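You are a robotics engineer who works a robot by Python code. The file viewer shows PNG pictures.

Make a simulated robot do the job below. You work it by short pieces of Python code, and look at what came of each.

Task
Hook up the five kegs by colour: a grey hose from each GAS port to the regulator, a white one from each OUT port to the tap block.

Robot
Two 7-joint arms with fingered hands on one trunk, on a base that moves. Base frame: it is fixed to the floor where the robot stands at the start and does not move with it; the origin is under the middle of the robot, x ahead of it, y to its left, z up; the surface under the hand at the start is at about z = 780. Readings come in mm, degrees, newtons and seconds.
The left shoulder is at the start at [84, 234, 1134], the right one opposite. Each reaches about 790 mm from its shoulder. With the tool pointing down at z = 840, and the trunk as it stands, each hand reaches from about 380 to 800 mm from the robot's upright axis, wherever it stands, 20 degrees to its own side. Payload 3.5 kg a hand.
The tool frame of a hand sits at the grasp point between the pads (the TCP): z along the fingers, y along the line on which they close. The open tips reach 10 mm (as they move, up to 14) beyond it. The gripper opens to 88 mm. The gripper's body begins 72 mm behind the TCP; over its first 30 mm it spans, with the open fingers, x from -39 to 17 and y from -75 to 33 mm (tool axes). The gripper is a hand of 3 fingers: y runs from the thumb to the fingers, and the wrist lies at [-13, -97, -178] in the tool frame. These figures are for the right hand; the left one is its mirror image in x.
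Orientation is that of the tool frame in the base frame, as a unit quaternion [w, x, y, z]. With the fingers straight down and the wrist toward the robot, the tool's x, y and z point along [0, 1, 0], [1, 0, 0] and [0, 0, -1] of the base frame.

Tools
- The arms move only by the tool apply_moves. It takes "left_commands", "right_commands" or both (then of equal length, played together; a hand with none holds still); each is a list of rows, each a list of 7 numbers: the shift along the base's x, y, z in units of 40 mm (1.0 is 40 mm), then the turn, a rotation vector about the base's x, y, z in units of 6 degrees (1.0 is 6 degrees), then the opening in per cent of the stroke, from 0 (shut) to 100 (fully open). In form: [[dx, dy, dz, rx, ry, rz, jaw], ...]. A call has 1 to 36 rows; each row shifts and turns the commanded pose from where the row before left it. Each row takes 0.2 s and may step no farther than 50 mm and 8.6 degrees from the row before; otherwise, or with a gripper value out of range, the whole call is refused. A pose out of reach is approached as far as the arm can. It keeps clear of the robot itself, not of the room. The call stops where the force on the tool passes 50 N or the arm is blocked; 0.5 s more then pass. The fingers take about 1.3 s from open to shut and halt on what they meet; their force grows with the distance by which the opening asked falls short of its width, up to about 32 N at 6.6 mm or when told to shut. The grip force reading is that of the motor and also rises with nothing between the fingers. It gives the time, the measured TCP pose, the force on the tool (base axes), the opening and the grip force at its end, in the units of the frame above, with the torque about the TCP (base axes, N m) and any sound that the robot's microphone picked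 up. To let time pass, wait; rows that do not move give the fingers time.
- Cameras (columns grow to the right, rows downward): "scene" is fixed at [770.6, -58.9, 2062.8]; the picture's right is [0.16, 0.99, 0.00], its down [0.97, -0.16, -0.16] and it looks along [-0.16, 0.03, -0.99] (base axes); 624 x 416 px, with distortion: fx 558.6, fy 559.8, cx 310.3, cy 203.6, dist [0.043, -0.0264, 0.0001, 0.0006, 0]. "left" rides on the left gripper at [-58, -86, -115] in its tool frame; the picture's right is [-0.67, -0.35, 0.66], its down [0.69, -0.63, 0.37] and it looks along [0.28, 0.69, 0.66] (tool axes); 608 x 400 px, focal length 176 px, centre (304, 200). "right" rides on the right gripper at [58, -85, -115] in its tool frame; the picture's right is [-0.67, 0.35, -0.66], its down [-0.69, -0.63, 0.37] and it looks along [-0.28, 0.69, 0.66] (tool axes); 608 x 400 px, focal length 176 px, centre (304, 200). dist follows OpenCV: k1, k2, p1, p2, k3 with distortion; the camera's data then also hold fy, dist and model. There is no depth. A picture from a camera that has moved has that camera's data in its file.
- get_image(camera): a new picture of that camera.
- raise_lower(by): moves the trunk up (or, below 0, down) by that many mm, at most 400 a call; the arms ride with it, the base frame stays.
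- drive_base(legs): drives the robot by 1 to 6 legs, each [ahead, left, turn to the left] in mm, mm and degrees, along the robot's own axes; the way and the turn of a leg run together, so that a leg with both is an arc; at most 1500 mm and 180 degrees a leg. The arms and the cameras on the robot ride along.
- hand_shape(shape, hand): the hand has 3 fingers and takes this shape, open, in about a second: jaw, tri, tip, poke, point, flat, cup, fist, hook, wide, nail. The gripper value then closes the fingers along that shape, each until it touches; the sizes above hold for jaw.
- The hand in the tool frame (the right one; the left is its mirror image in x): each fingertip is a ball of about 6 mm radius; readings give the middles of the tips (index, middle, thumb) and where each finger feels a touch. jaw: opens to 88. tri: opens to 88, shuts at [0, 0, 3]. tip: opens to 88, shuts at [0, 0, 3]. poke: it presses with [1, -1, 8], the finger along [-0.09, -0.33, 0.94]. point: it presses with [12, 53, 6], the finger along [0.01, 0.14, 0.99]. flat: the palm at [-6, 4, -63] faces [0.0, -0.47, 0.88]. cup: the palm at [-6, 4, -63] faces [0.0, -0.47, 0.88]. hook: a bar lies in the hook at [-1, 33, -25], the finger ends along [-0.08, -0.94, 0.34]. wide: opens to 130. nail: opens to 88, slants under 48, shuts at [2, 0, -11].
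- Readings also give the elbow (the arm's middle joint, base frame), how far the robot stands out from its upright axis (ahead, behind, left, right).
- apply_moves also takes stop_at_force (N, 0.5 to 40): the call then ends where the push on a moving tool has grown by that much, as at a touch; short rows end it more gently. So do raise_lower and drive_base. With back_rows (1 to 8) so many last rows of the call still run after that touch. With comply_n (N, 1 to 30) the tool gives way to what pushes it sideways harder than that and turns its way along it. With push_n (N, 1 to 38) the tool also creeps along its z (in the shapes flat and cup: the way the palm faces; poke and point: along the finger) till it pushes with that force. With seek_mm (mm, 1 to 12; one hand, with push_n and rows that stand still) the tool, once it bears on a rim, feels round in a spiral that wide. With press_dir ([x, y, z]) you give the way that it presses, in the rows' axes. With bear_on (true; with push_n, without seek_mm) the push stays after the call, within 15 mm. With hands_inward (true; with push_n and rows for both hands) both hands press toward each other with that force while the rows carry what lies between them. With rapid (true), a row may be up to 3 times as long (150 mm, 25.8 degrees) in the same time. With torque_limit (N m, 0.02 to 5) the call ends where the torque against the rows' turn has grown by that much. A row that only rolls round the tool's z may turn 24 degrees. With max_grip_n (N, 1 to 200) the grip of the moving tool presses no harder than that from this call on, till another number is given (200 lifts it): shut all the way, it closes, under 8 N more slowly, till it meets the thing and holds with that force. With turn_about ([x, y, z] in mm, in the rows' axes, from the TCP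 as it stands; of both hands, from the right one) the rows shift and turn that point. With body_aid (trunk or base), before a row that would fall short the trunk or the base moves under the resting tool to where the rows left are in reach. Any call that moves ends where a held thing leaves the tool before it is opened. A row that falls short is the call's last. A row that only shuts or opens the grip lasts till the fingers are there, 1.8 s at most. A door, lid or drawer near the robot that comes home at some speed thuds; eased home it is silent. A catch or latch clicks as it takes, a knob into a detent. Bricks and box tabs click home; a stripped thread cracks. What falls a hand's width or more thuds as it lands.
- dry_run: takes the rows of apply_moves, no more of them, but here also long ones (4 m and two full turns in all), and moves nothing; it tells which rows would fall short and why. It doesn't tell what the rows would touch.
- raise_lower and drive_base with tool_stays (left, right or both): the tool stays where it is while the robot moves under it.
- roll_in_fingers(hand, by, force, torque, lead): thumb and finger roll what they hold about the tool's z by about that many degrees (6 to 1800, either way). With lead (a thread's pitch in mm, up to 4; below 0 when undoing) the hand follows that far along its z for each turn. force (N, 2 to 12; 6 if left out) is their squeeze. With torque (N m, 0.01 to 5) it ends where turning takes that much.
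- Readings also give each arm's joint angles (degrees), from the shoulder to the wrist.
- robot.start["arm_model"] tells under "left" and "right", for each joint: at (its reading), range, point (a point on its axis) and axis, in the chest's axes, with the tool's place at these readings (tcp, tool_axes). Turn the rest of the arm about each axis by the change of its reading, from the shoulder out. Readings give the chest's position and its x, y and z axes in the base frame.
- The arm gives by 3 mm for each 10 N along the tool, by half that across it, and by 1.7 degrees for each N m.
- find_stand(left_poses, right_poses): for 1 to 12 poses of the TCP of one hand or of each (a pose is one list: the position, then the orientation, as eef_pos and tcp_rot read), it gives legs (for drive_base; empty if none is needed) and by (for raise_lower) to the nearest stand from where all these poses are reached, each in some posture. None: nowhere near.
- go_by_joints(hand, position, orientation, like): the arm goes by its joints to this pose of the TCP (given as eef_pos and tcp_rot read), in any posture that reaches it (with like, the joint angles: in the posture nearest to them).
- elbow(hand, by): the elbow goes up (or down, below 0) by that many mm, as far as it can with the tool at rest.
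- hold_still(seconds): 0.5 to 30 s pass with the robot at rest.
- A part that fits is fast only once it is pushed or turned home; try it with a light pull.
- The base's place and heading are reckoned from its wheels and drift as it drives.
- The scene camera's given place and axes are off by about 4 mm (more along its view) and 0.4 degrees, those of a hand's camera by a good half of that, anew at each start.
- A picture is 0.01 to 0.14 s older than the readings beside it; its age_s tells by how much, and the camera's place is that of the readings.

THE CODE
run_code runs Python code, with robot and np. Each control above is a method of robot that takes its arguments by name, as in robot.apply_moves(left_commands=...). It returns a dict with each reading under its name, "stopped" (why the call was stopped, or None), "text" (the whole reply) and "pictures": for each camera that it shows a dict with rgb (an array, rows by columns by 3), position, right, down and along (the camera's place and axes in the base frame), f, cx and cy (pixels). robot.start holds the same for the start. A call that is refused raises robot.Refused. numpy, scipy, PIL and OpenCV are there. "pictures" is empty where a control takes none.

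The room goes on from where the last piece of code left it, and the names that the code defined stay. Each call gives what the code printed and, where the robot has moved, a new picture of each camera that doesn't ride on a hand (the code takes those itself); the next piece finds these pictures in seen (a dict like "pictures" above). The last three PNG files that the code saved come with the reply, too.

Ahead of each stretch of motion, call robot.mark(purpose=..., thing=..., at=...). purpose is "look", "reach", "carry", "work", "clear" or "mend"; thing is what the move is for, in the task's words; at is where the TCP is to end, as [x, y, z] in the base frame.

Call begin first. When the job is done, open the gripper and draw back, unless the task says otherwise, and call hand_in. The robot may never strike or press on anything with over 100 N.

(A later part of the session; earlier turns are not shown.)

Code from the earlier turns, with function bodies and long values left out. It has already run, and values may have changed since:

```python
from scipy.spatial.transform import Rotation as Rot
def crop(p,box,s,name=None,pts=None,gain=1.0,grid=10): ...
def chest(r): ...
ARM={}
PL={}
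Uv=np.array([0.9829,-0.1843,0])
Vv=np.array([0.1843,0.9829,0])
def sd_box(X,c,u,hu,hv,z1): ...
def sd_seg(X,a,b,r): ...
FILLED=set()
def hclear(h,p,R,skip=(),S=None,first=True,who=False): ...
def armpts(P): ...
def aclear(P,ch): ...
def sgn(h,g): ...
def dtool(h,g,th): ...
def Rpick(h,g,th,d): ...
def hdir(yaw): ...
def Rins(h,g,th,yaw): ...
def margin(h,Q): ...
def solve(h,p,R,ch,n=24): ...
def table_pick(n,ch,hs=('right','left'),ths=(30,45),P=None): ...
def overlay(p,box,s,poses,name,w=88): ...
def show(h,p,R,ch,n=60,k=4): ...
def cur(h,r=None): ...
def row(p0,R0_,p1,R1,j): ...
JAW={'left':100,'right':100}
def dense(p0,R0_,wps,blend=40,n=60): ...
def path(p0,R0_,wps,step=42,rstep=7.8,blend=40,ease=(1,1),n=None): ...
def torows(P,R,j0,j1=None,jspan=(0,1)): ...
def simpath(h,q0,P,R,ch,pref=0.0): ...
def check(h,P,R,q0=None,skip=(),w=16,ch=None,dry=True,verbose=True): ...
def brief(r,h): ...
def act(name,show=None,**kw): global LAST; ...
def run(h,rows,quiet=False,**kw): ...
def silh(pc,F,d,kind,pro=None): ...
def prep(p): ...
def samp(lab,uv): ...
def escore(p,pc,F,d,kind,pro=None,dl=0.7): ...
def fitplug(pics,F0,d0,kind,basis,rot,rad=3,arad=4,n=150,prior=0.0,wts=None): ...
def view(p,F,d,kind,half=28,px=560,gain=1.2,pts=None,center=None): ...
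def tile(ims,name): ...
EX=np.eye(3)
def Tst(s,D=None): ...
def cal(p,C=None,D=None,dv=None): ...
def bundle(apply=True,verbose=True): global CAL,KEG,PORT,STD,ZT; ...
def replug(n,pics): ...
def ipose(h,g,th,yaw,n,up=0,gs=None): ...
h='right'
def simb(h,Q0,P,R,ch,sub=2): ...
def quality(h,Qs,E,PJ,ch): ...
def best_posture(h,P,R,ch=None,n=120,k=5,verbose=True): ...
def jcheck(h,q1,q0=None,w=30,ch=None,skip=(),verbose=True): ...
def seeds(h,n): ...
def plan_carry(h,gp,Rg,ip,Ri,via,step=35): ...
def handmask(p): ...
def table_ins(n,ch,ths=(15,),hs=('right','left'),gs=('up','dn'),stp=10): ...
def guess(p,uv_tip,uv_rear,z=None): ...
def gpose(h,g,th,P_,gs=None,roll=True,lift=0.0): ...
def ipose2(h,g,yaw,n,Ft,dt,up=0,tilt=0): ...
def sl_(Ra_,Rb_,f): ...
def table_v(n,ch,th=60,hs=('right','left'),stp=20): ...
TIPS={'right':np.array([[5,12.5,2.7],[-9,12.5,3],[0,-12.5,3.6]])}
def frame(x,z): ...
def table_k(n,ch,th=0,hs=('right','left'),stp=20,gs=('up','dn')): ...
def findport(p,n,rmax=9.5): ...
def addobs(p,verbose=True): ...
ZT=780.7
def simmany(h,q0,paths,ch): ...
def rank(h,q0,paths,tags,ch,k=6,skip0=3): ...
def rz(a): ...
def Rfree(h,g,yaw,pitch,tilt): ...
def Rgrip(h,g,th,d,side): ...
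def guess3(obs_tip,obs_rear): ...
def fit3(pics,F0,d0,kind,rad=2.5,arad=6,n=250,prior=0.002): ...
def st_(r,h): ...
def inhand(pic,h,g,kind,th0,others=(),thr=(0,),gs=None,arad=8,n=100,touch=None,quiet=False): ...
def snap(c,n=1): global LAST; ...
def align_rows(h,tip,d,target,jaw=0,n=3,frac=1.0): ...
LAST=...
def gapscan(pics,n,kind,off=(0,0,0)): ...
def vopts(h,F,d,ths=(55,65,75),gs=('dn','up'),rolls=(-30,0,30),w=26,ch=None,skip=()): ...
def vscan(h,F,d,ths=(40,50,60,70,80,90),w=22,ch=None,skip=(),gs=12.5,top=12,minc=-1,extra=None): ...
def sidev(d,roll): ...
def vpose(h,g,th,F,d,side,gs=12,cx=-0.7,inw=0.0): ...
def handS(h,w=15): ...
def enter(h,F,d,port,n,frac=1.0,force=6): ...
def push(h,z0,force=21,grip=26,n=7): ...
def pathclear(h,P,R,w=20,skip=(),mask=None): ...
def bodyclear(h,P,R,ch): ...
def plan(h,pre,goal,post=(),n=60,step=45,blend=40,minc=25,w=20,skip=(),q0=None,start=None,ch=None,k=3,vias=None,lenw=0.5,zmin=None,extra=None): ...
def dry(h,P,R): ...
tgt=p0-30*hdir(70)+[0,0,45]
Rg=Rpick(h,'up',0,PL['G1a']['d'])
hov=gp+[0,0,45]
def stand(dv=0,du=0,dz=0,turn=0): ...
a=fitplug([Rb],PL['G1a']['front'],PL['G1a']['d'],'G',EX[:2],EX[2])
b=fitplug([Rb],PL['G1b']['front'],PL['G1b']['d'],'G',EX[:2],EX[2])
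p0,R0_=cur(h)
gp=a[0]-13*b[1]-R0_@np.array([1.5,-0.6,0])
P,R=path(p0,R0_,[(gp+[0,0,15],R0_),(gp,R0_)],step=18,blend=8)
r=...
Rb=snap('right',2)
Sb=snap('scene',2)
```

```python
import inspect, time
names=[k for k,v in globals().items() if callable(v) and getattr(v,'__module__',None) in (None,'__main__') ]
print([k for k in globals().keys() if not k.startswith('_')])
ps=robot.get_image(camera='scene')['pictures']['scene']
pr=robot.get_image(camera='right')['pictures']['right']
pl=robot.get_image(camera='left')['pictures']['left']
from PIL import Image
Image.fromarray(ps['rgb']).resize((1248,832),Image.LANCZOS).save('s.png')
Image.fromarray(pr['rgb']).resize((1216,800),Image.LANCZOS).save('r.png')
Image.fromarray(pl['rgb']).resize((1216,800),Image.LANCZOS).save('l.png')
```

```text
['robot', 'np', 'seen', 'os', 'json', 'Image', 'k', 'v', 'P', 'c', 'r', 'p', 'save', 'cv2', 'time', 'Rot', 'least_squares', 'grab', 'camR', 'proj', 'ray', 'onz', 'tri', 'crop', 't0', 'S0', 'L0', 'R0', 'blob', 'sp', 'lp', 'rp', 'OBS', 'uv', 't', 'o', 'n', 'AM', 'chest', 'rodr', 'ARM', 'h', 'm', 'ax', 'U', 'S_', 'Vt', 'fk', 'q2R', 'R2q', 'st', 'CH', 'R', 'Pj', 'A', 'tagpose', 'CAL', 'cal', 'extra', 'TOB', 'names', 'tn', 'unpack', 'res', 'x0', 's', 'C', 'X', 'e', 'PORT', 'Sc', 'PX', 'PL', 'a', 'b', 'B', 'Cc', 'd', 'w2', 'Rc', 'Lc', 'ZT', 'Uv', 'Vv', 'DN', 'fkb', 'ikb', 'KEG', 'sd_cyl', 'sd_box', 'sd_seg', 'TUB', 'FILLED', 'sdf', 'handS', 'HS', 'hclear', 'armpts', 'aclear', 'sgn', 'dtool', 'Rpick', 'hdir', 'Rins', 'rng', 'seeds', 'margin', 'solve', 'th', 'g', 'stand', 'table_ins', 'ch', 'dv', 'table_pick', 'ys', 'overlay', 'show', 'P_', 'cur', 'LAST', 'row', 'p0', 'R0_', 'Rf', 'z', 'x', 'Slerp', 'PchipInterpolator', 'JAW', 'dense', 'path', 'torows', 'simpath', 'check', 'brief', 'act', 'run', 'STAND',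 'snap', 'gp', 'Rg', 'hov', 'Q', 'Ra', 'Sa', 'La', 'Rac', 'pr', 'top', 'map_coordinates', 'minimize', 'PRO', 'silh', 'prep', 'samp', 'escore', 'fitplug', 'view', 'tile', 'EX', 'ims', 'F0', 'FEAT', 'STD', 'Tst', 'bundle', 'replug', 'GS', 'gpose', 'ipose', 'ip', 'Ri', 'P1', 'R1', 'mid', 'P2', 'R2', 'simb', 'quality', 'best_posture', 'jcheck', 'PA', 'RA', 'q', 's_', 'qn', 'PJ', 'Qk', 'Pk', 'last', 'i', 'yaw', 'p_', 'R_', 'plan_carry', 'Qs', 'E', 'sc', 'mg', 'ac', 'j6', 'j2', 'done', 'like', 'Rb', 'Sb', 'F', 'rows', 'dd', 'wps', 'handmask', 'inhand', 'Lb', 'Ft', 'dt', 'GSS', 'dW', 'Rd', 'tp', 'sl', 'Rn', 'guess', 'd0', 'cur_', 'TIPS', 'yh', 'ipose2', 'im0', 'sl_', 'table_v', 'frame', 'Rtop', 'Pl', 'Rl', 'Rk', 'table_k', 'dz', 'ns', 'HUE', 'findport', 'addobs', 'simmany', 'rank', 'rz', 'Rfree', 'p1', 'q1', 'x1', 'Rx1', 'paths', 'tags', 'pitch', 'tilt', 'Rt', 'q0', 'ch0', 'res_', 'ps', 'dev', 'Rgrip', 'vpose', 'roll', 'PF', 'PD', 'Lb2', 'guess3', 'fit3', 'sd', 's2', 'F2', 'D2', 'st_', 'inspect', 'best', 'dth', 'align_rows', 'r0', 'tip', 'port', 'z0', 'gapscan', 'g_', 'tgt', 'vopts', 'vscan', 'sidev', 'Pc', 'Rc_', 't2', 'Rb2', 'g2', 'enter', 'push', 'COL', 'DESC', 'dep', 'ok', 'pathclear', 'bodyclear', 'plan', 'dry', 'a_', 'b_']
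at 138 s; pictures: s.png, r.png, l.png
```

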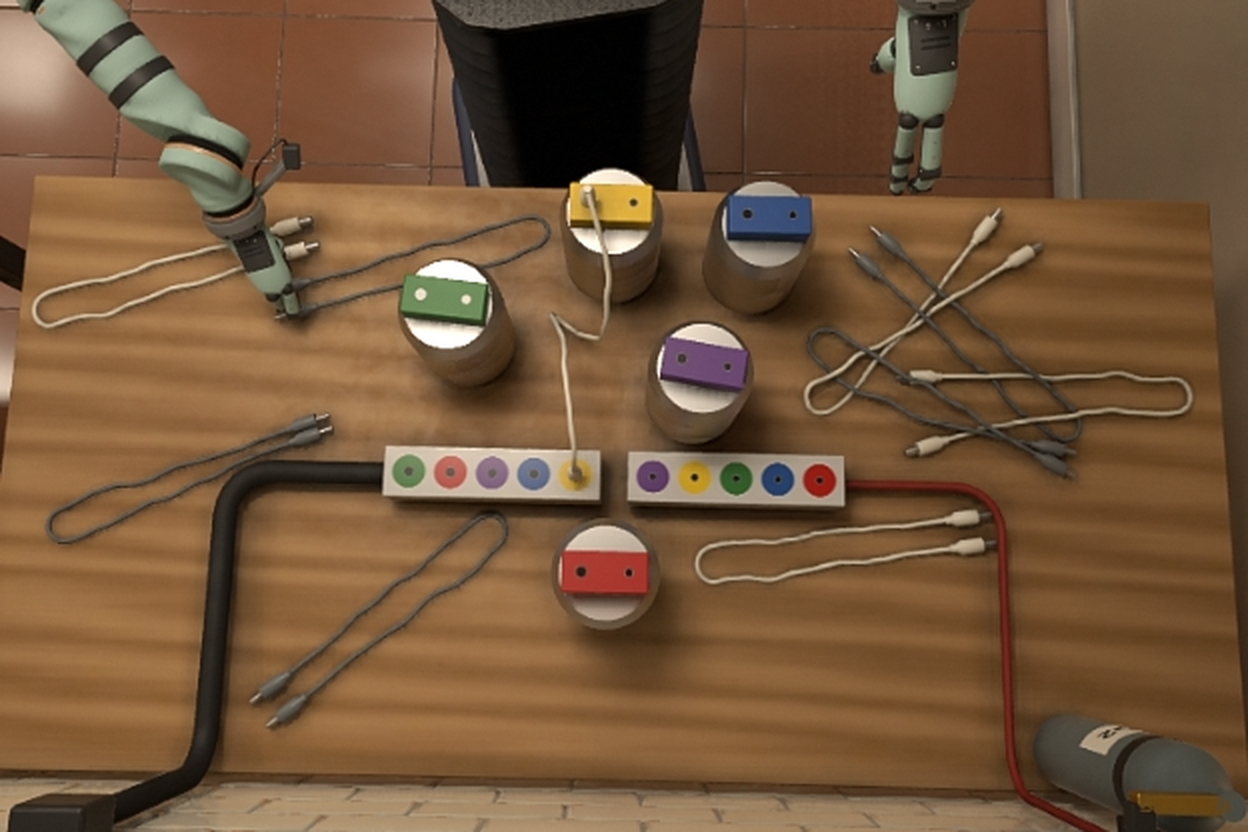

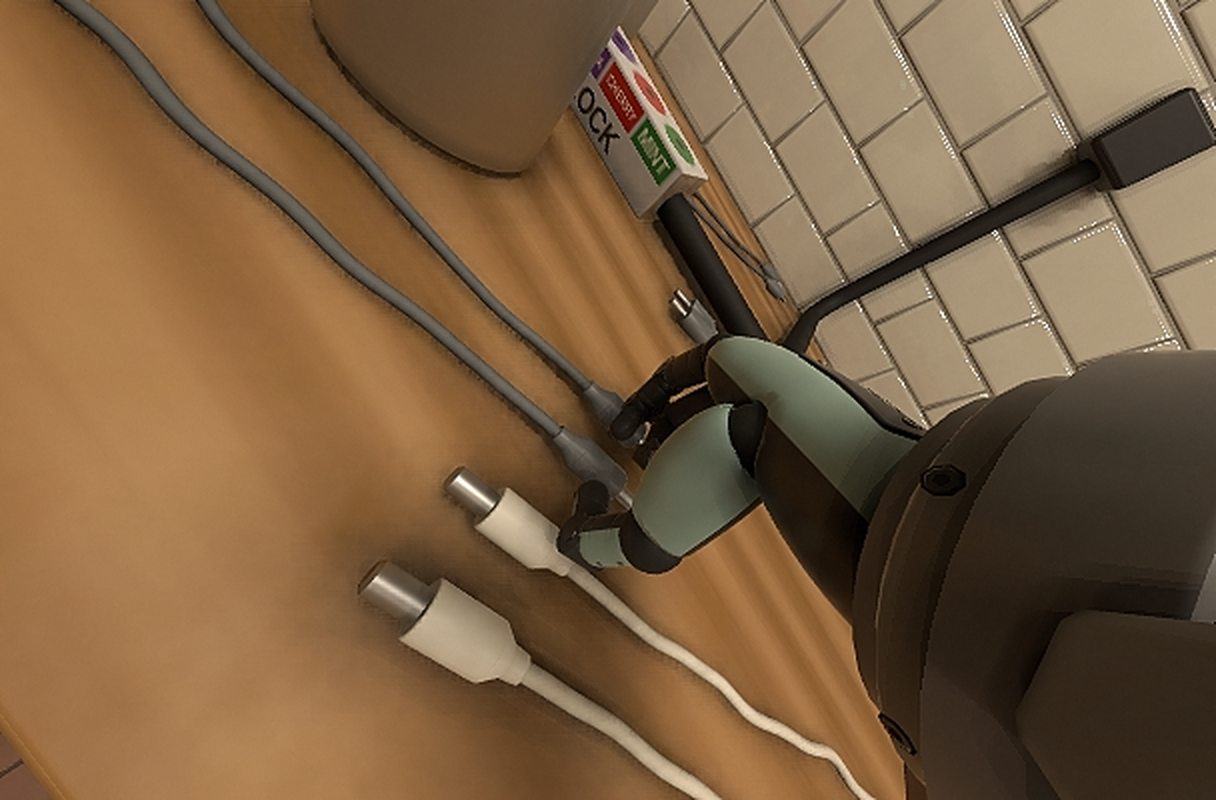

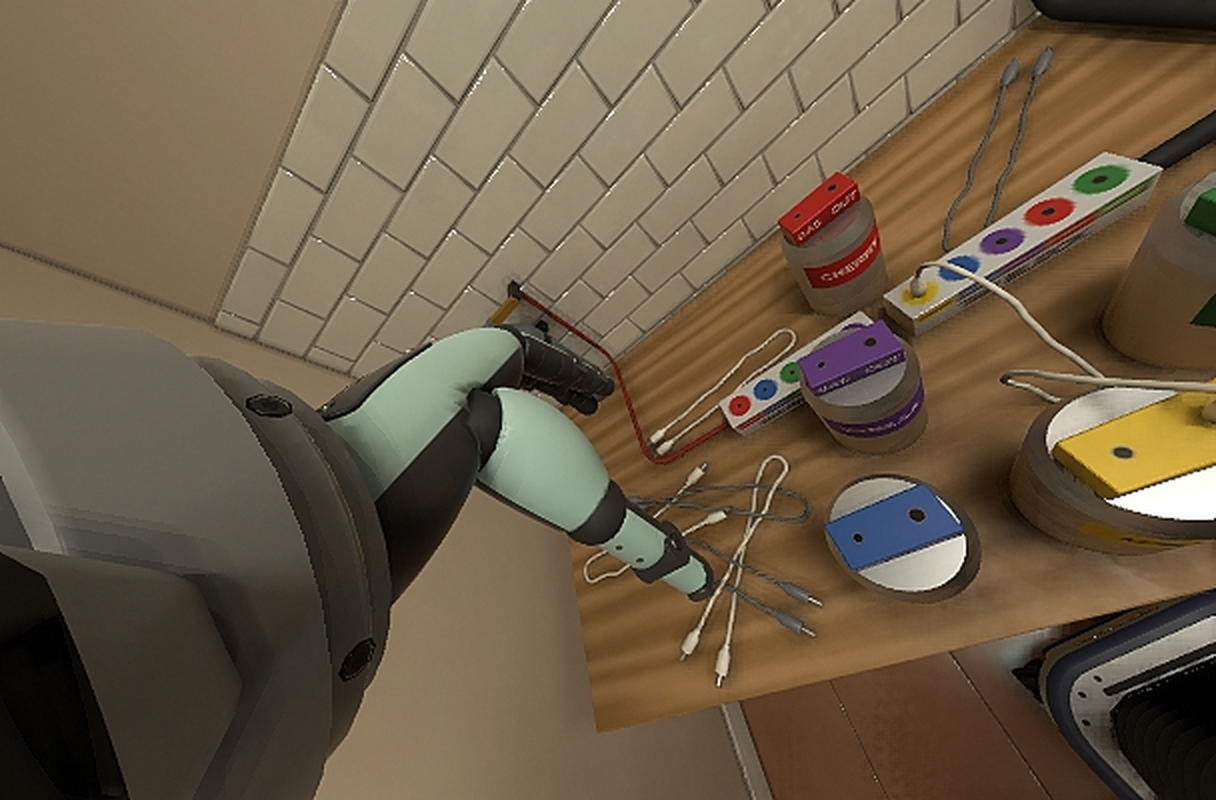

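```python
import itertools
def insopts(n,ths=(45,55,65,80,90,100,115,125,135),hs=('right','left'),filled=None,minc=4,w=22):
    global FILLED
    old=FILLED; FILLED=set(filled) if filled is not None else old; out={}
    for h_ in hs:
        S=handS(h_,w)
        for th in ths:
            ok=[]
            for yaw in range(-180,180,10):
                p,R=ipose(h_,'dn',th,yaw,n,gs=12); c=hclear(h_,p,R,S=S,first=False,skip=(n,))
                if c>=minc: ok.append((yaw,c))
            out[h_,th]=ok
    FILLED=old; return out
def reach(h_,p,R,chs,n=16):
    best=(-99,None,None)
    for key,ch in chs.items():
        sh=ch[0]+ch[1]@ARM[h_]['pt'][1]; W=p+R@np.array([-13 if h_=='right' else 13,-97,-178])
        if np.linalg.norm(W-sh)>600: continue
        s=solve(h_,p,R,ch,n)
        if s is not None and s[1][0]>best[0]: best=(s[1][0],key,s[0][0])
    return best
t0=time.time()
chs={(dv,dz):stand(dv,30,dz) for dv in (-200,0,200) for dz in (0,-100)}
for n,fl in (('Rp',['Ty']),('Ry',['Ty','Rp']),('Rg',['Ty','Rp','Ry'])):
    o=insopts(n,filled=fl); print(n)
    for (h_,th),ok in o.items():
        rs=[]
        for yaw,c in ok:
            if yaw%20: continue
            b=reach(h_,*ipose(h_,'dn',th,yaw,n,gs=12),chs,10)
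            if b[0]>4: rs.append('%d(c%.0f s%.0f %s)'%(yaw,c,b[0],b[1]))
        print('  ',h_,th,' '.join(rs))
print(time.time()-t0)
```

```text
Rp
   right 45 40(c9 s19 (0, -100)) 60(c7 s13 (0, -100))
   right 55 -140(c16 s10 (200, -100)) 40(c7 s24 (0, -100))
   right 65 -180(c9 s7 (200, 0)) -160(c9 s16 (200, 0)) -140(c6 s10 (200, 0)) 40(c6 s15 (0, 0)) 160(c14 s7 (200, -100))
   right 80 -180(c19 s21 (200, 0)) -40(c17 s26 (200, 0)) -20(c21 s30 (200, 0)) 0(c16 s30 (0, -100)) 20(c10 s17 (200, 0)) 140(c20 s11 (200, -100)) 160(c21 s23 (200, 0))
   right 90 -40(c22 s30 (200, 0)) -20(c22 s30 (200, 0)) 0(c9 s18 (200, 0)) 140(c22 s15 (200, 0)) 160(c17 s19 (200, 0))
   right 100 -60(c14 s29 (0, -100)) -40(c21 s30 (200, 0)) -20(c5 s18 (200, 0)) 120(c8 s10 (200, 0)) 140(c10 s19 (200, 0))
   right 115 
   right 125 -100(c6 s8 (0, 0))
   right 135 
   left 45 60(c12 s17 (0, 0)) 80(c9 s15 (-200, -100))
   left 55 60(c4 s13 (0, 0)) 80(c10 s19 (-200, 0))
   left 65 80(c12 s18 (-200, 0)) 100(c8 s28 (-200, 0)) 120(c11 s23 (-200, -100)) 140(c14 s15 (-200, -100))
   left 80 -60(c19 s6 (0, -100)) -40(c21 s21 (0, -100)) 100(c11 s16 (0, -100)) 120(c21 s24 (-200, -100)) 140(c21 s29 (-200, 0))
   left 90 -40(c22 s10 (0, -100)) -20(c15 s13 (0, -100)) 120(c8 s16 (0, 0)) 140(c22 s22 (0, -100)) 160(c19 s20 (0, -100))
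   left 100 -180(c5 s17 (-200, -100)) -20(c21 s10 (0, -100)) 140(c7 s19 (-200, 0)) 160(c11 s23 (0, 0))
   left 115 20(c5 s19 (200, -100))
   left 125 -140(c9 s11 (-200, -100))
   left 135 -140(c9 s5 (-200, -100)) 40(c15 s29 (0, -100))
Ry
   right 45 -120(c15 s5 (200, -100))
   right 55 -160(c12 s4 (200, -100)) -140(c17 s12 (200, 0)) -120(c16 s12 (200, 0))
   right 65 -160(c8 s15 (200, 0)) -140(c19 s17 (200, 0))
   right 80 -20(c7 s22 (200, 0))
   right 90 -20(c5 s26 (0, -100)) 20(c6 s8 (200, 0))
   right 100 
   right 115 
   right 125 
   right 135 
   left 45 
   left 55 
   left 65 
   left 80 
   left 90 
   left 100 
   left 115 20(c13 s30 (200, -100))
   left 125 20(c16 s10 (0, -100)) 40(c18 s27 (0, -100))
   left 135 40(c15 s30 (0, -100)) 60(c15 s30 (0, 0))
Rg
   right 45 -120(c15 s17 (200, 0)) -100(c15 s19 (200, 0))
   right 55 -140(c17 s4 (200, -100)) -120(c17 s17 (200, 0)) -100(c17 s17 (200, 0)) -80(c5 s11 (200, 0))
   right 65 -140(c19 s21 (200, 0)) -120(c19 s21 (200, 0)) -100(c15 s18 (200, 0))
   right 80 -140(c14 s17 (200, 0)) -120(c11 s15 (200, 0)) 40(c6 s10 (200, 0))
   right 90 -140(c6 s18 (200, 0)) 20(c6 s10 (200, 0)) 40(c13 s5 (200, -100))
   right 100 0(c5 s7 (200, 0)) 20(c11 s4 (200, -100))
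   right 115 120(c7 s4 (200, -100))
   right 125 
   right 135 120(c10 s6 (200, -100))
   left 45 -80(c15 s27 (200, -100)) -60(c10 s30 (0, -100))
   left 55 -60(c7 s30 (0, -100))
   left 65 -60(c7 s30 (200, -100))
   left 80 -180(c5 s15 (-200, -100))
   left 90 -180(c5 s16 (-200, 0)) -160(c11 s15 (-200, -100)) 20(c4 s30 (0, 0))
   left 100 -160(c6 s9 (-200, -100)) -140(c9 s10 (-200, -100)) 20(c8 s30 (0, 0)) 40(c16 s30 (0, -100))
   left 115 20(c13 s30 (200, -100)) 40(c20 s30 (0, 0)) 60(c17 s30 (0, 0))
   left 125 20(c16 s26 (200, -100)) 40(c18 s30 (0, -100)) 60(c18 s30 (0, 0)) 80(c10 s30 (0, 0))
   left 135 40(c15 s30 (0, -100)) 60(c15 s30 (0, 0)) 80(c13 s30 (0, 0))
5.823957443237305
at 138 s; pictures: none, as the robot has not moved
```

```python
S1=snap('scene',4); R1_=snap('right',4); L1=snap('left',4)
for n in PL: print(n,PL[n]['front'].round(1),'yaw %.0f'%np.degrees(np.arctan2(PL[n]['d'][1],PL[n]['d'][0])))
ims=[]
for n in ('G2a','G2b'):
    ims.append(view(S1,PL[n]['front'],PL[n]['d'],'G',half=22,px=440)); 
ims.append(view(R1_,PL['G2a']['front'],PL['G2a']['d'],'G',half=22,px=440))
tile(ims,'a.png')
print(TIPS)
def tpose(h,g,th,F,d,gs=12,tiph=6.2,w=27):
    R=Rpick(h,g,th,d); T=TIPS[h].copy(); T[:,1]=np.sign(T[:,1])*w/2
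    f=lambda a:(lambda z:z[2]-z[:2].min())((T@(Rot.from_rotvec(d*a).as_matrix()@R).T)[:,2])
    from scipy.optimize import brentq
    a=brentq(f,-.6,.6); R=Rot.from_rotvec(d*a).as_matrix()@R
    X=T@R.T; lo=int(np.argmin(X[:2,2])); sd=np.cross(d,[0,0,1.]); mid=(X[lo]+X[2])/2
    c=F-gs*d; p=c-(R@np.array([-0.7*(1 if h=='right' else -1),0,3])@d)*d-(mid@sd)*sd; p[2]=ZT+tiph-X[2,2]
    return p,R
def plugclear(h,p,R,w,who):
    S=handS(h,w); X=S[:,:3]@R.T+p; o={}
    for n in who:
        F,d=PL[n]['front'],PL[n]['d']; o[n]=round(float((np.minimum(sd_seg(X,F-3*d,F-20*d,7.7),sd_seg(X,F+12*d,F-35*d,4))-S[:,3]).min()),1)
    return o
for n in ('G2a','G2b','W1a','W1b'):
    for th in (45,50,55,60):
        p,R=tpose('right','dn',th,PL[n]['front'],PL[n]['d']); 
        s=solve('right',p,R,chest(LAST),20)
        print(n,th,p.round(1),hclear('right',p,R,S=handS('right',22),first=False,who=True),plugclear('right',p,R,22,[k for k in PL if k[:2]==n[:2] and k!=n]),'plug in tool',(R.T@(PL[n]['front']-12*PL[n]['d']-p)).round(1),None if s is None else (s[0][0].round(),round(s[1][0])))
```

```text
W1a [ 275.9 -362.4  788.4] yaw 102
W1b [ 309.8 -357.   788.4] yaw 96
G1a [ 354.7 -390.2  788.4] yaw -84
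G1b [ 385.7 -387.1  788.4] yaw -82
W2a [ 429.4 -302.   788.5] yaw 83
W2b [ 456.2 -307.6  788. ] yaw 82
G2a [ 514.2 -370.2  788.4] yaw 102
G2b [ 529.7 -367.7  788.4] yaw 103
G3a [ 805.8 -468.5  788. ] yaw -61
G3b [ 833.2 -453.   788. ] yaw -62
W3a [746.7 355.1 788. ] yaw 88
W3b [778.7 354.4 788. ] yaw 88
G4a [406.8 313.6 788. ] yaw -147
G4b [426.7 281.4 788. ] yaw -144
W4a [407.4 446.2 788. ] yaw 131
W4b [452.1 482.9 788. ] yaw 110
G5a [712.  461.8 788. ] yaw 49
G5b [688.9 466.3 788. ] yaw 70
W5a [577.6 312.5 788. ] yaw -97
W5b [660.5 303.5 788. ] yaw -82
{'right': array([[  5. ,  12.5,   2.7],
       [ -9. ,  12.5,   3. ],
       [  0. , -12.5,   3.6]]), 'left': array([[ -5. ,  12.5,   2.7],
       [  9. ,  12.5,   3. ],
       [ -0. , -12.5,   3.6]])}
G2a 45 [ 515.9 -383.8  792.3] (3.6, 'tube', [-10.0, 34.0, -17.0]) {'G2b': -13.2} plug in tool [-1.7  0.3  4. ] None
G2a 50 [ 515.8 -384.   792.3] (3.0, 'tube', [-10.0, 34.0, -17.0]) {'G2b': -13.2} plug in tool [-2.   0.4  4.1] None
G2a 55 [ 515.7 -384.2  792.3] (2.4, 'tube', [-10.0, 34.0, -17.0]) {'G2b': -13.2} plug in tool [-2.2  0.4  4.1] None
G2a 60 [ 515.7 -384.4  792.2] (1.2, 'tube', [-11.0, 34.0, -28.0]) {'G2b': -13.2} plug in tool [-2.4  0.4  4. ] None
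G2b 45 [ 531.5 -381.3  792.3] (-8.7, 'tube', [-10.0, 34.0, -17.0]) {'G2a': -12.5} plug in tool [-1.7  0.3  4. ] None
G2b 50 [ 531.4 -381.5  792.3] (-9.6, 'tube', [-10.0, 34.0, -17.0]) {'G2a': -12.4} plug in tool [-2.   0.4  4.1] None
G2b 55 [ 531.4 -381.8  792.3] (-10.7, 'tube', [-10.0, 34.0, -17.0]) {'G2a': -12.3} plug in tool [-2.2  0.4  4.1] None
G2b 60 [ 531.4 -382.   792.2] (-11.8, 'tube', [-10.0, 34.0, -17.0]) {'G2a': -12.2} plug in tool [-2.4  0.4  4. ] None
W1a 45 [ 277.6 -376.   792.3] (9.2, 'table', [2.0, -23.0, -16.0]) {'W1b': -2.4} plug in tool [-1.7  0.3  4. ] (array([  16.,   81.,  -79.,   85., -132.,  -56.,  -97.]), 30)
W1a 50 [ 277.5 -376.2  792.3] (7.8, 'table', [2.0, -23.0, -16.0]) {'W1b': -2.6} plug in tool [-2.   0.4  4.1] (array([ 22.,  78., -88.,  79.,  18.,  66.,  51.]), 25)
W1a 55 [ 277.5 -376.4  792.3] (6.3, 'table', [2.0, -23.0, -16.0]) {'W1b': -2.8} plug in tool [-2.2  0.4  4.1] (array([ 18.,  75., -83.,  73.,  10.,  73.,  55.]), 18)
W1a 60 [ 277.4 -376.6  792.2] (4.7, 'table', [2.0, -23.0, -16.0]) {'W1b': -3.0} plug in tool [-2.4  0.4  4. ] (array([ 17.,  71., -79.,  67.,   3.,  81.,  58.]), 10)
W1b 45 [ 310.  -370.6  792.3] (9.2, 'table', [2.0, -23.0, -16.0]) {'W1a': -4.8} plug in tool [-1.7  0.3  4. ] (array([  25.,   80.,  -88.,   86., -119.,  -53., -105.]), 30)
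W1b 50 [ 309.9 -370.9  792.3] (7.8, 'table', [2.0, -23.0, -16.0]) {'W1a': -5.8} plug in tool [-2.   0.4  4.1] (array([ 21.,  77., -84.,  81.,  24.,  59.,  53.]), 25)
W1b 55 [ 309.8 -371.1  792.3] (6.3, 'table', [2.0, -23.0, -16.0]) {'W1a': -6.5} plug in tool [-2.2  0.4  4.1] (array([ 30.,  74., -98.,  75.,  27.,  72.,  49.]), 18)
W1b 60 [ 309.8 -371.3  792.2] (4.7, 'table', [2.0, -23.0, -16.0]) {'W1a': -7.0} plug in tool [-2.4  0.4  4. ] (array([ 16.,  70., -76.,  68.,  10.,  74.,  61.]), 10)
at 138 s; pictures: a.png
```

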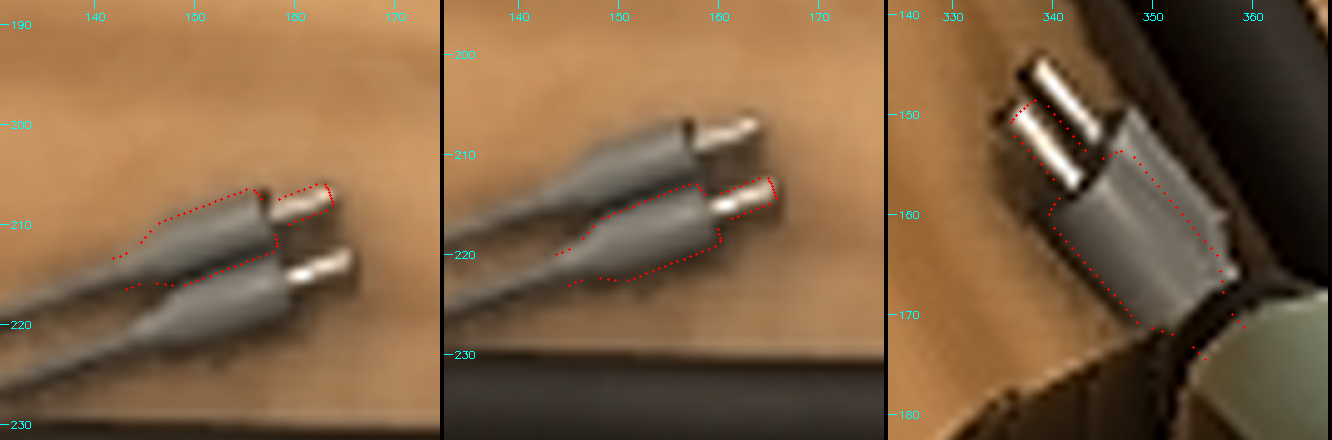

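```python
for n in ('W1a','W1b'):
    a=replug(n,[R1_,S1]); print(n,a[0].round(1),np.degrees(np.arctan2(a[1][1],a[1][0])).round(1),a[2])
tile([view(R1_,PL['W1a']['front'],PL['W1a']['d'],'W',half=60,px=480),view(R1_,PL['W1b']['front'],PL['W1b']['d'],'W',half=40,px=480),view(S1,PL['W1a']['front'],PL['W1a']['d'],'W',half=24,px=480)],'a.png')
h='right'; F,d=PL['W1a']['front'],PL['W1a']['d']; sd=np.cross(d,[0,0,1.])
for th in (50,55):
  for gs in (11,13):
    p,R=tpose(h,'dn',th,F,d,gs=gs)
    for w in (22,26):
        S=handS(h,w)
        for off in (0,-2,-4):
            X=S[:,:3]@R.T+p+off*sd; Fb,db=PL['W1b']['front'],PL['W1b']['d']; c=np.minimum(sd_seg(X,Fb-3*db,Fb-20*db,7.7),sd_seg(X,Fb+12*db,Fb-35*db,4))-S[:,3]; i=c.argmin()
            print(th,gs,w,off,'neigh %.1f'%c[i],S[i,:3].round(),'own',plugclear(h,p+off*sd,R,w,['W1a']))
```

```text
W1a [ 276.1 -360.9  788.4] 97.9 0.717
W1b [ 307.4 -356.5  788.4] 97.6 0.714
50 11 22 0 neigh -3.1 [-10.  22.  -4.] own {'W1a': 2.1}
50 11 22 -2 neigh -1.2 [-10.  22.  -4.] own {'W1a': 0.1}
50 11 22 -4 neigh 0.6 [-10.  28. -10.] own {'W1a': -1.8}
50 11 26 0 neigh -4.4 [-10.  24.  -4.] own {'W1a': 4.1}
50 11 26 -2 neigh -2.6 [-10.  24.  -4.] own {'W1a': 2.1}
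50 11 26 -4 neigh -0.8 [-10.  24.  -4.] own {'W1a': 0.1}
50 13 22 0 neigh -2.6 [-10.  22.  -4.] own {'W1a': 2.1}
50 13 22 -2 neigh -0.8 [-10.  22.  -4.] own {'W1a': 0.1}
50 13 22 -4 neigh 1.0 [-10.  22.  -4.] own {'W1a': -1.8}
50 13 26 0 neigh -3.8 [-10.  24.  -4.] own {'W1a': 4.1}
50 13 26 -2 neigh -2.1 [-10.  24.  -4.] own {'W1a': 2.1}
50 13 26 -4 neigh -0.4 [-10.  24.  -4.] own {'W1a': 0.1}
55 11 22 0 neigh -3.3 [-10.  22.  -4.] own {'W1a': 2.2}
55 11 22 -2 neigh -1.4 [-10.  22.  -4.] own {'W1a': 0.2}
55 11 22 -4 neigh 0.2 [-10.  28. -10.] own {'W1a': -1.8}
55 11 26 0 neigh -4.6 [-10.  24.  -4.] own {'W1a': 4.1}
55 11 26 -2 neigh -2.8 [-10.  24.  -4.] own {'W1a': 2.1}
55 11 26 -4 neigh -1.0 [-10.  24.  -4.] own {'W1a': 0.1}
55 13 22 0 neigh -2.9 [-10.  22.  -4.] own {'W1a': 2.2}
55 13 22 -2 neigh -1.1 [-10.  22.  -4.] own {'W1a': 0.2}
55 13 22 -4 neigh 0.8 [-10.  22.  -4.] own {'W1a': -1.8}
55 13 26 0 neigh -4.1 [-10.  24.  -4.] own {'W1a': 4.1}
55 13 26 -2 neigh -2.4 [-10.  24.  -4.] own {'W1a': 2.1}
55 13 26 -4 neigh -0.6 [-10.  24.  -4.] own {'W1a': 0.1}
at 138 s; pictures: a.png
```

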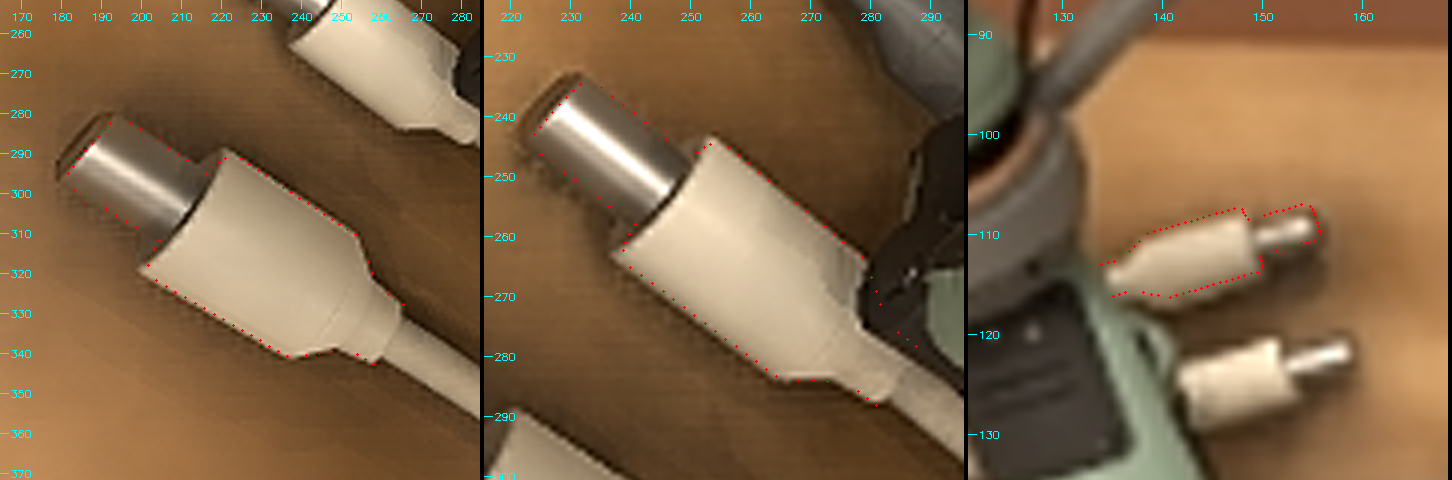

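```python
h='right'; F,d=PL['W1a']['front'],PL['W1a']['d']; sd=np.cross(d,[0,0,1.])
gp,Rg=tpose(h,'dn',52,F,d,gs=12); hov=gp+[0,0,28]-1.5*sd
p0,R0_=cur(h); up=p0+[-10,0,55]
P,R=plan(h,[],[(hov,Rg)],post=[(gp,Rg)],start=(up,R0_),n=20,minc=10)
dry(h,*path(p0,R0_,[(up,R0_),(hov,Rg),(gp,Rg)]))
print(P.round())
```

```text
cand 0 score 19 rows 9 margin 30/57 arm 45 viol -25 dq 18 j6 9 err 0 [11, 82, -74, 87, 17, 62, 55]
  cand 3 score 19 rows 9 margin 28/57 arm 45 viol -25 dq 21 j6 0 err 0 [13, 83, -76, 87, 18, 62, 54]
  cand 7 score 19 rows 9 margin 29/57 arm 45 viol -25 dq 15 j6 2 err 0 [9, 82, -70, 87, 15, 61, 57]
  dry: every row is in reach
[[ 342. -378.  842.]
 [ 338. -378.  840.]
 [ 331. -378.  838.]
 [ 322. -377.  835.]
 [ 313. -377.  832.]
 [ 303. -377.  829.]
 [ 294. -376.  826.]
 [ 285. -376.  824.]
 [ 278. -375.  821.]
 [ 275. -375.  820.]]
at 138 s; pictures: scene
```

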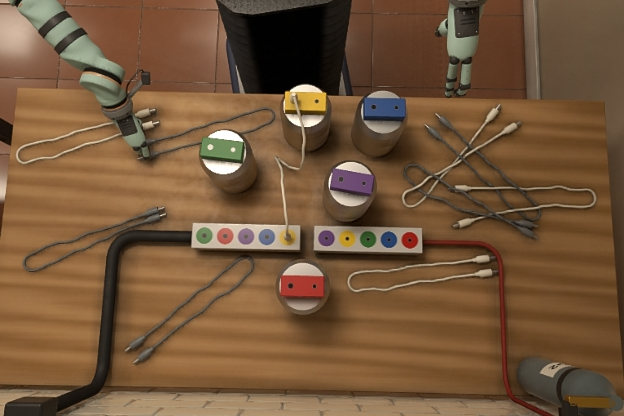

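```python
qpick=plan.qend.copy(); chp=chest(LAST)
def Rx_(a,ax): return Rot.from_rotvec(np.radians(a)*np.array(ax,float)).as_matrix()
def topscan(h,gp,Rg,d,q0,A,ch,nxt=None,k=8,yaws=range(-90,61,15),pits=(-40,-20,0,20,40,60),rolls=(-60,-30,0,30,60)):
    paths=[];tags=[]; sd=np.cross(d,[0,0,1.]); sd/=np.linalg.norm(sd)
    for yw in yaws:
        for pit in pits:
            for ro in rolls:
                Rt=rz(yw)@Rx_(pit,sd)@Rx_(ro,d)@Rg
                P,R=path(gp,Rg,[(gp+[0,0,60],Rg),(A,Rt)],step=50); n1=len(P)
                if nxt:
                    P2,R2=path(A,Rt,nxt,step=50); P=np.r_[P,P2[1:]]; R=np.r_[R,R2[1:]]
                paths.append((P,R)); tags.append((yw,pit,ro,n1,Rt))
    Qs,E,PJ=simmany(h,q0,paths,ch); T,N,_=Qs.shape; mg=margin(h,Qs.reshape(-1,7)).reshape(T,N); ac=aclear(PJ.reshape(-1,7,3),ch).reshape(T,N); dq=np.abs(np.diff(Qs,axis=0)).max((0,2))
    sc=np.minimum(np.minimum(mg.min(0),25),ac[3:].min(0)/1.5)-5*np.maximum(E.max(0)-1,0)-.25*np.maximum(dq-20,0)-.3*np.array([len(p[0]) for p in paths]); o=np.argsort(-sc)[:k]
    for i in o: print(tags[i][:4],'sc %.0f mg %.0f ac %.0f dq %.0f n %d j6 %.0f'%(sc[i],mg[:,i].min(),ac[3:,i].min(),dq[i],len(paths[i][0]),np.abs(Qs[:,i,5]).min()),Qs[tags[i][3]-1,i].round().astype(int).tolist(),Qs[-1,i].round().astype(int).tolist())
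    return [tags[i] for i in o]
for yaw in (20,30,40,50,60):
    ip,Ri=ipose('right','dn',55,yaw,'Tb',gs=12); print(yaw,hclear('right',ip,Ri,S=handS('right',16),first=False,who=True))
    for dz in (103,0,-60): 
        s=solve('right',ip,Ri,stand(0,0,dz),20); print('    ',dz,None if s is None else (s[0][0].round(),s[1][0].round()))
ip,Ri=ipose('right','dn',55,40,'Tb',gs=12,up=60)
for dz in (103,0):
    print('dz',dz); o=topscan('right',gp,Rg,d,solve('right',gp,Rg,stand(0,0,dz))[0][0] if dz!=103 else qpick,np.array([310,-200,1510.]),stand(0,0,dz),nxt=[(ip+[-80,-60,250],Ri),(ip,Ri)],k=5)
```

```text
20 (12.3, 'plugTy', [-10.0, 32.0, -17.0])
     103 (array([  74.,   32., -104.,   41.,  -19.,   49.,   20.]), np.float64(23.0))
     0 (array([  99.,   51., -116.,   75.,   -8.,   35.,   28.]), np.float64(28.0))
     -60 (array([ 112.,   60., -117.,   87.,  -15.,   32.,   40.]), np.float64(28.0))
30 (16.9, 'tap', [2.0, -21.0, -16.0])
     103 (array([ 72.,   8., 104.,  11., 120.,  91.,  -5.]), np.float64(9.0))
     0 (array([  94.,   49., -108.,   67.,  -22.,   50.,   24.]), np.float64(30.0))
     -60 (array([ 87.,  60., -77.,  80., -60.,  57.,  50.]), np.float64(30.0))
40 (16.9, 'tap', [2.0, -21.0, -16.0])
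     103 None
     0 (array([ 88.,  46., -97.,  56., -38.,  68.,  17.]), np.float64(30.0))
     -60 (array([ 86.,  56., -73.,  72., -64.,  72.,  36.]), np.float64(30.0))
50 (16.9, 'tap', [2.0, -21.0, -16.0])
     103 None
     0 (array([  92.,   39., -108.,   43.,  -33.,   84.,   -1.]), np.float64(30.0))
     -60 (array([ 93.,  52., -85.,  62., -55.,  82.,  17.]), np.float64(30.0))
60 (16.9, 'tap', [2.0, -21.0, -16.0])
     103 None
     0 (array([ 86.,  25., -89.,  14., -67., 114., -20.]), np.float64(12.0))
     -60 (array([100.,  46., -99.,  51., -48.,  95.,  -2.]), np.float64(30.0))
dz 103
(60, -20, -60, 18) sc -1 mg 9 ac 84 dq 19 n 34 j6 61 [83, 76, -30, 86, -15, 91, 103] [73, 20, -61, 11, -82, 95, 0]
(60, -40, -60, 18) sc -1 mg 9 ac 84 dq 19 n 34 j6 61 [93, 71, -29, 77, -37, 108, 94] [73, 20, -59, 11, -84, 95, 0]
(60, -20, -30, 18) sc -2 mg 9 ac 84 dq 20 n 35 j6 61 [92, 73, -26, 80, -46, 103, 133] [73, 20, -55, 11, -88, 95, 0]
(45, 0, -60, 18) sc -2 mg 9 ac 84 dq 20 n 37 j6 60 [62, 90, -20, 105, 13, 60, 108] [74, 21, -63, 11, -80, 94, 0]
(60, 0, -60, 18) sc -2 mg 9 ac 84 dq 19 n 37 j6 61 [74, 82, -31, 98, 8, 75, 107] [74, 20, -62, 11, -80, 95, 0]
dz 0
(30, 20, -60, 18) sc -13 mg 0 ac 83 dq 25 n 40 j6 33 [68, 114, -14, 115, 66, 33, 99] [77, 47, -60, 62, -78, 82, 33]
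(45, 60, -60, 18) sc -14 mg 0 ac 83 dq 23 n 44 j6 42 [61, 127, -12, 132, 127, 48, 79] [77, 47, -59, 62, -78, 83, 33]
(30, 60, -30, 18) sc -15 mg 0 ac 80 dq 25 n 45 j6 33 [67, 131, -19, 124, 92, 33, 132] [75, 46, -55, 61, -83, 85, 33]
(30, -40, 0, 18) sc -20 mg 0 ac 71 dq 48 n 37 j6 56 [153, 67, -56, 53, -115, 149, 134] [71, 43, -44, 61, -95, 91, 33]
(30, 40, -60, 18) sc -20 mg 0 ac 91 dq 32 n 42 j6 32 [98, 116, -43, 129, 120, 32, 60] [83, 50, -73, 62, -64, 76, 30]
at 138 s; pictures: none, as the robot has not moved
```

```python
h='right'
robot.mark(purpose='reach',thing='plug of a white hose',at=[float(v) for v in gp])
p0,R0_=cur(h)
r=run(h,torows(*path(p0,R0_,[(up,R0_)],n=3),JAW[h]),quiet=True)
r=act('hand_shape',shape='jaw',hand='right'); JAW[h]=100
P,R=path(*cur(h),[(hov,Rg)],n=8)
r=run(h,torows(P,R,100,28,(0,.8)))
Ra=snap('right',3); Sa=snap('scene',3)
a=replug('W1a',[Ra]); print(a[0].round(1),np.degrees(np.arctan2(a[1][1],a[1][0])).round(1),a[2])
tile([view(Ra,a[0],a[1],'W',half=50,px=600),view(Sa,a[0],a[1],'W',half=50,px=600)],'a.png')
```

```text
right t 141.8 stopped None pos [274.2, -374.6, 821.0] F [0.0, -0.1, -0.2] T [-0.03, 0.02, 0.02] w 23.3 gf 0.1 
   q [9.0, 82.6, -71.1, 87.2, 16.2, 61.1, 56.0] elbow [59.9, -533.2, 1159.9]
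   right joints allow a turn about the tool's z of : [70.0, -290.0]
[ 273.  -362.3  788.4] 92.9 0.291
at 142 s; pictures: scene, a.png
```

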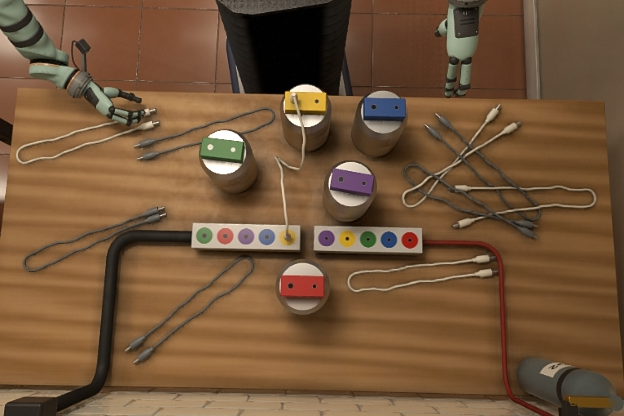

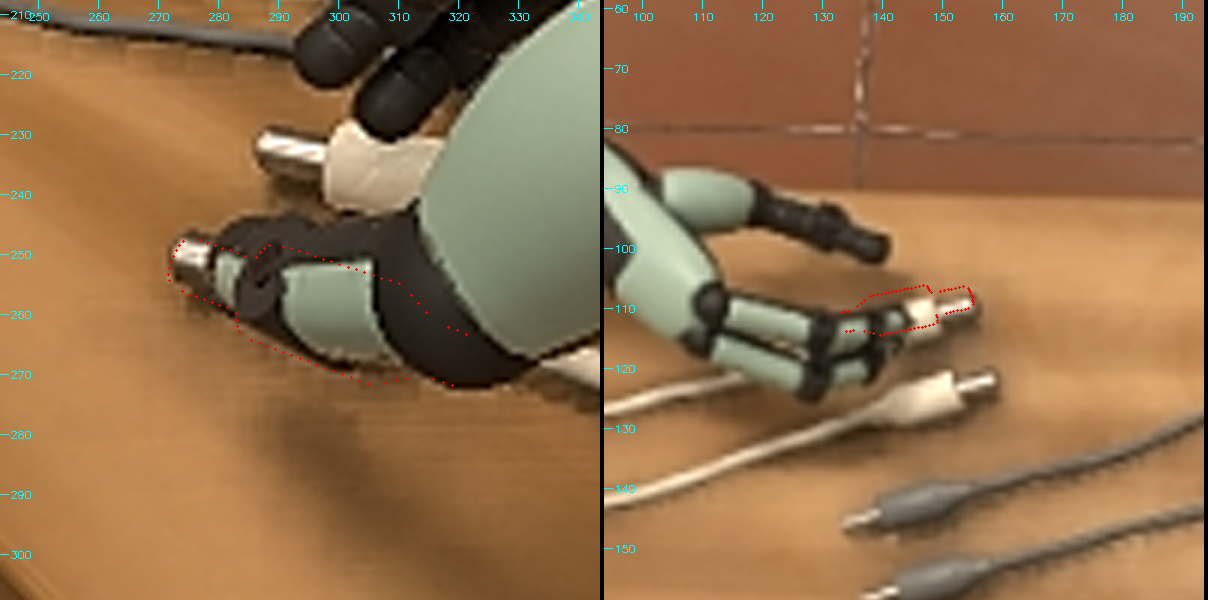

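```python
PL['W1a']=dict(front=F.copy(),d=d.copy()); handmask(Ra)
a=fitplug([Ra],PL['W1b']['front'],PL['W1b']['d'],'W',EX[:2],EX[2],rad=3); print(a[0].round(1),np.degrees(np.arctan2(a[1][1],a[1][0])).round(1),a[2],PL['W1b']['front'])
p0,R0_=cur(h); tips=np.array(LAST['right_fingertips'])@R0_.T+p0; print(tips, LAST['right_fingertips']); print(hov, np.degrees(Rot.from_matrix(Rg@R0_.T).as_rotvec()))
tile([view(Ra,a[0],a[1],'W',half=40,px=640,pts=tips),view(Sa,F,d,'W',half=25,px=600,pts=tips)],'a.png')
```

```text
[ 307.2 -356.9  788.4] 97.6 0.312 [ 307.4 -356.5  788.4]
[[ 290.5 -366.4  826.4]
 [ 294.4 -375.1  816.7]
 [ 256.2 -374.7  814.8]] [[4.6, 18.0, 4.0], [-9.0, 18.4, 3.0], [0.0, -18.8, 2.9]]
[ 275.2 -375.1  820.3] [-0.1 -0.3  0.3]
at 142 s; pictures: a.png
```

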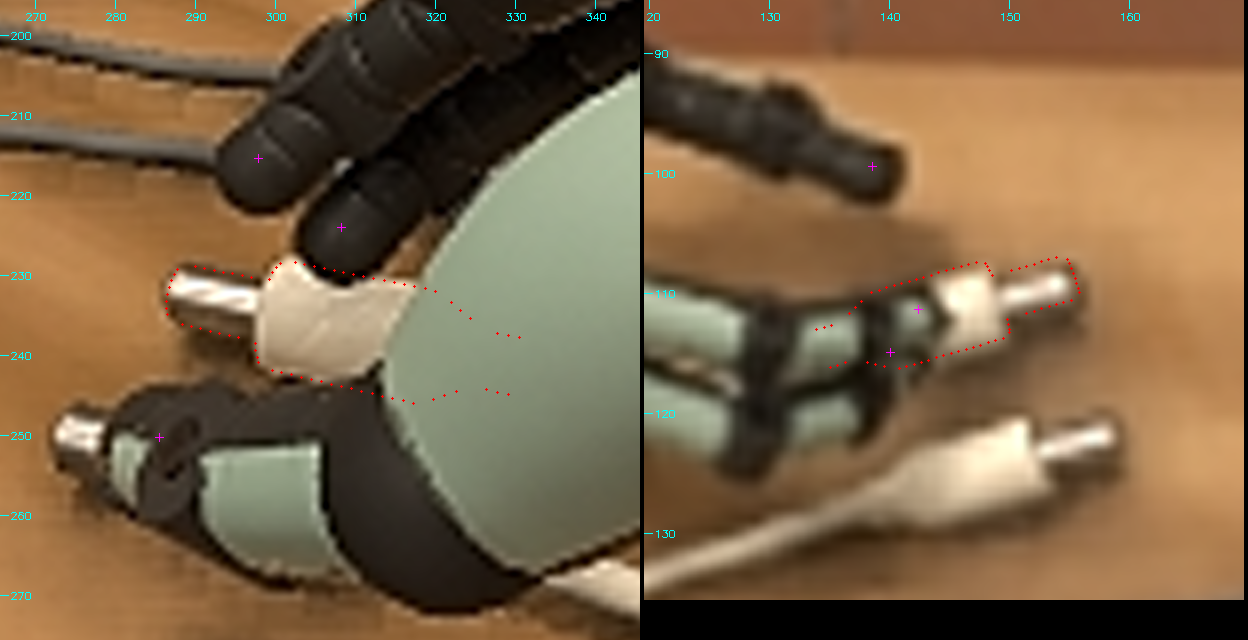

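```python
def rw(v,j): return [float(v[0])/40,float(v[1])/40,float(v[2])/40,0,0,0,j]
rows=[rw([0,0,-11],28),rw([0,0,-11],28),rw(-2*sd+[0,0,-2.5],24),rw(-1.5*sd+[0,0,-2],21)]+[rw([0,0,-1.2],21)]*5
r=run(h,rows,stop_at_force=2.5)
p0,R0_=cur(h); tips=np.array(LAST['right_fingertips'])@R0_.T+p0; print(tips-[0,0,ZT],gp)
Ra=snap('right',2); Sa=snap('scene',2)
tile([view(Ra,F,d,'W',half=40,px=640,pts=tips),view(Sa,F,d,'W',half=25,px=600,pts=tips)],'a.png')
```

```text
right t 144.0 stopped stopped in row 6 (right hand): the force on the tool changed by as much as was asked; the commanded pose now lies on the row's line, as far along as the tool got pos [270.5, -376.1, 794.9] F [-0.4, 0.4, 1.5] T [0.0, 0.05, -0.03] w 16.7 gf 7.2 
   q [8.9, 77.8, -71.7, 81.1, 14.1, 63.2, 55.3] elbow [65.2, -524.4, 1134.7]
   right_touch : [[3.0, 7.5, 4.4], [-8.8, 8.9, 2.0], [-1.6, -4.9, 3.4]]
   right joints allow a turn about the tool's z of : [80.0, -290.0]
   stopped in row 6 (right hand) : the force on the tool changed by as much as was asked; the commanded pose now lies on the row's line, as far along as the tool got
[[ 278.1 -370.9   19.5]
 [ 287.5 -377.5    9.1]
 [ 261.4 -376.4   11.9]] [ 276.6 -374.8  792.3]
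at 144 s; pictures: scene, a.png
```

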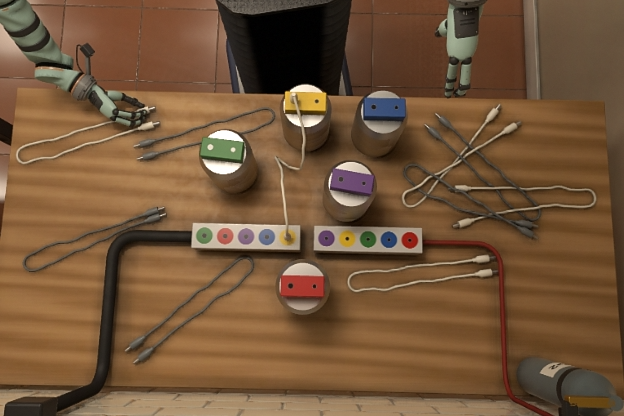

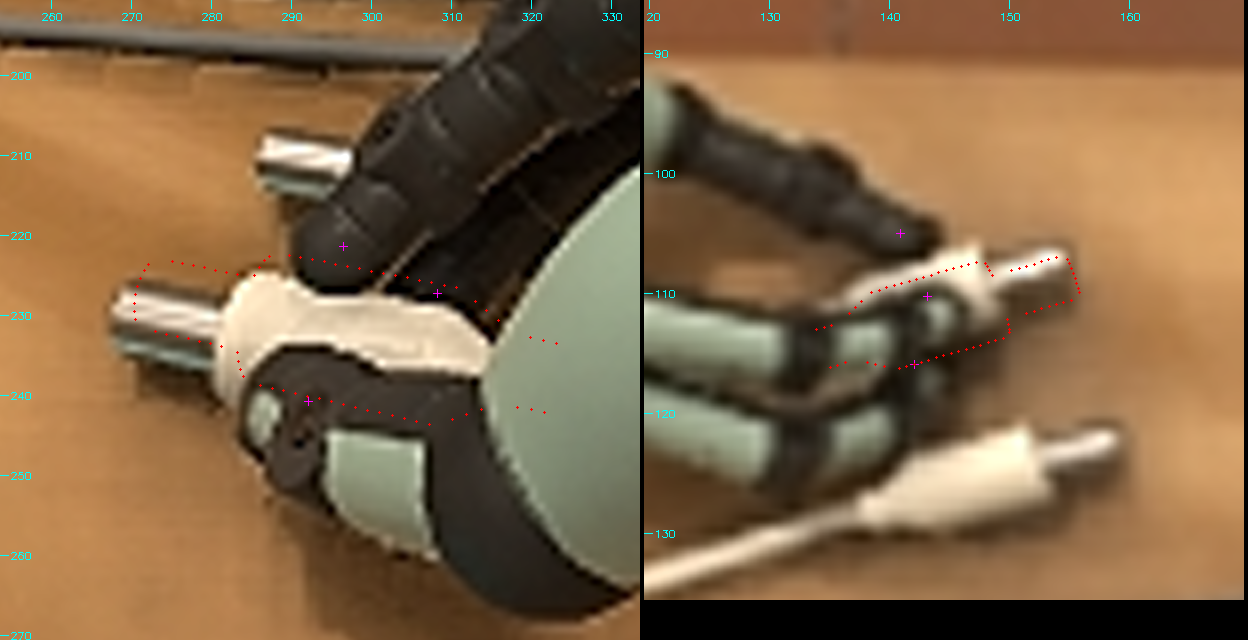

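```python
print(LAST['right_fingertips'],LAST['right_touch'],LAST['right_grip_force'],LAST['right_grip_width'])
print(np.array(LAST['right_touch'])@R0_.T+p0-[0,0,ZT])
print(np.degrees(Rot.from_matrix(Rg@R0_.T).as_rotvec()))
```

```text
[[5.1, 9.2, 1.3], [-9.2, 15.0, 2.6], [0.5, -9.3, 0.8]] [[3.0, 7.5, 4.4], [-8.8, 8.9, 2.0], [-1.6, -4.9, 3.4]] 7.2 16.7
[[ 277.1 -369.9   15.7]
 [ 281.5 -378.5    8.4]
 [ 266.3 -374.9    9.8]]
[-0.1 -0.3  0.3]
at 144 s; pictures: none, as the robot has not moved
```

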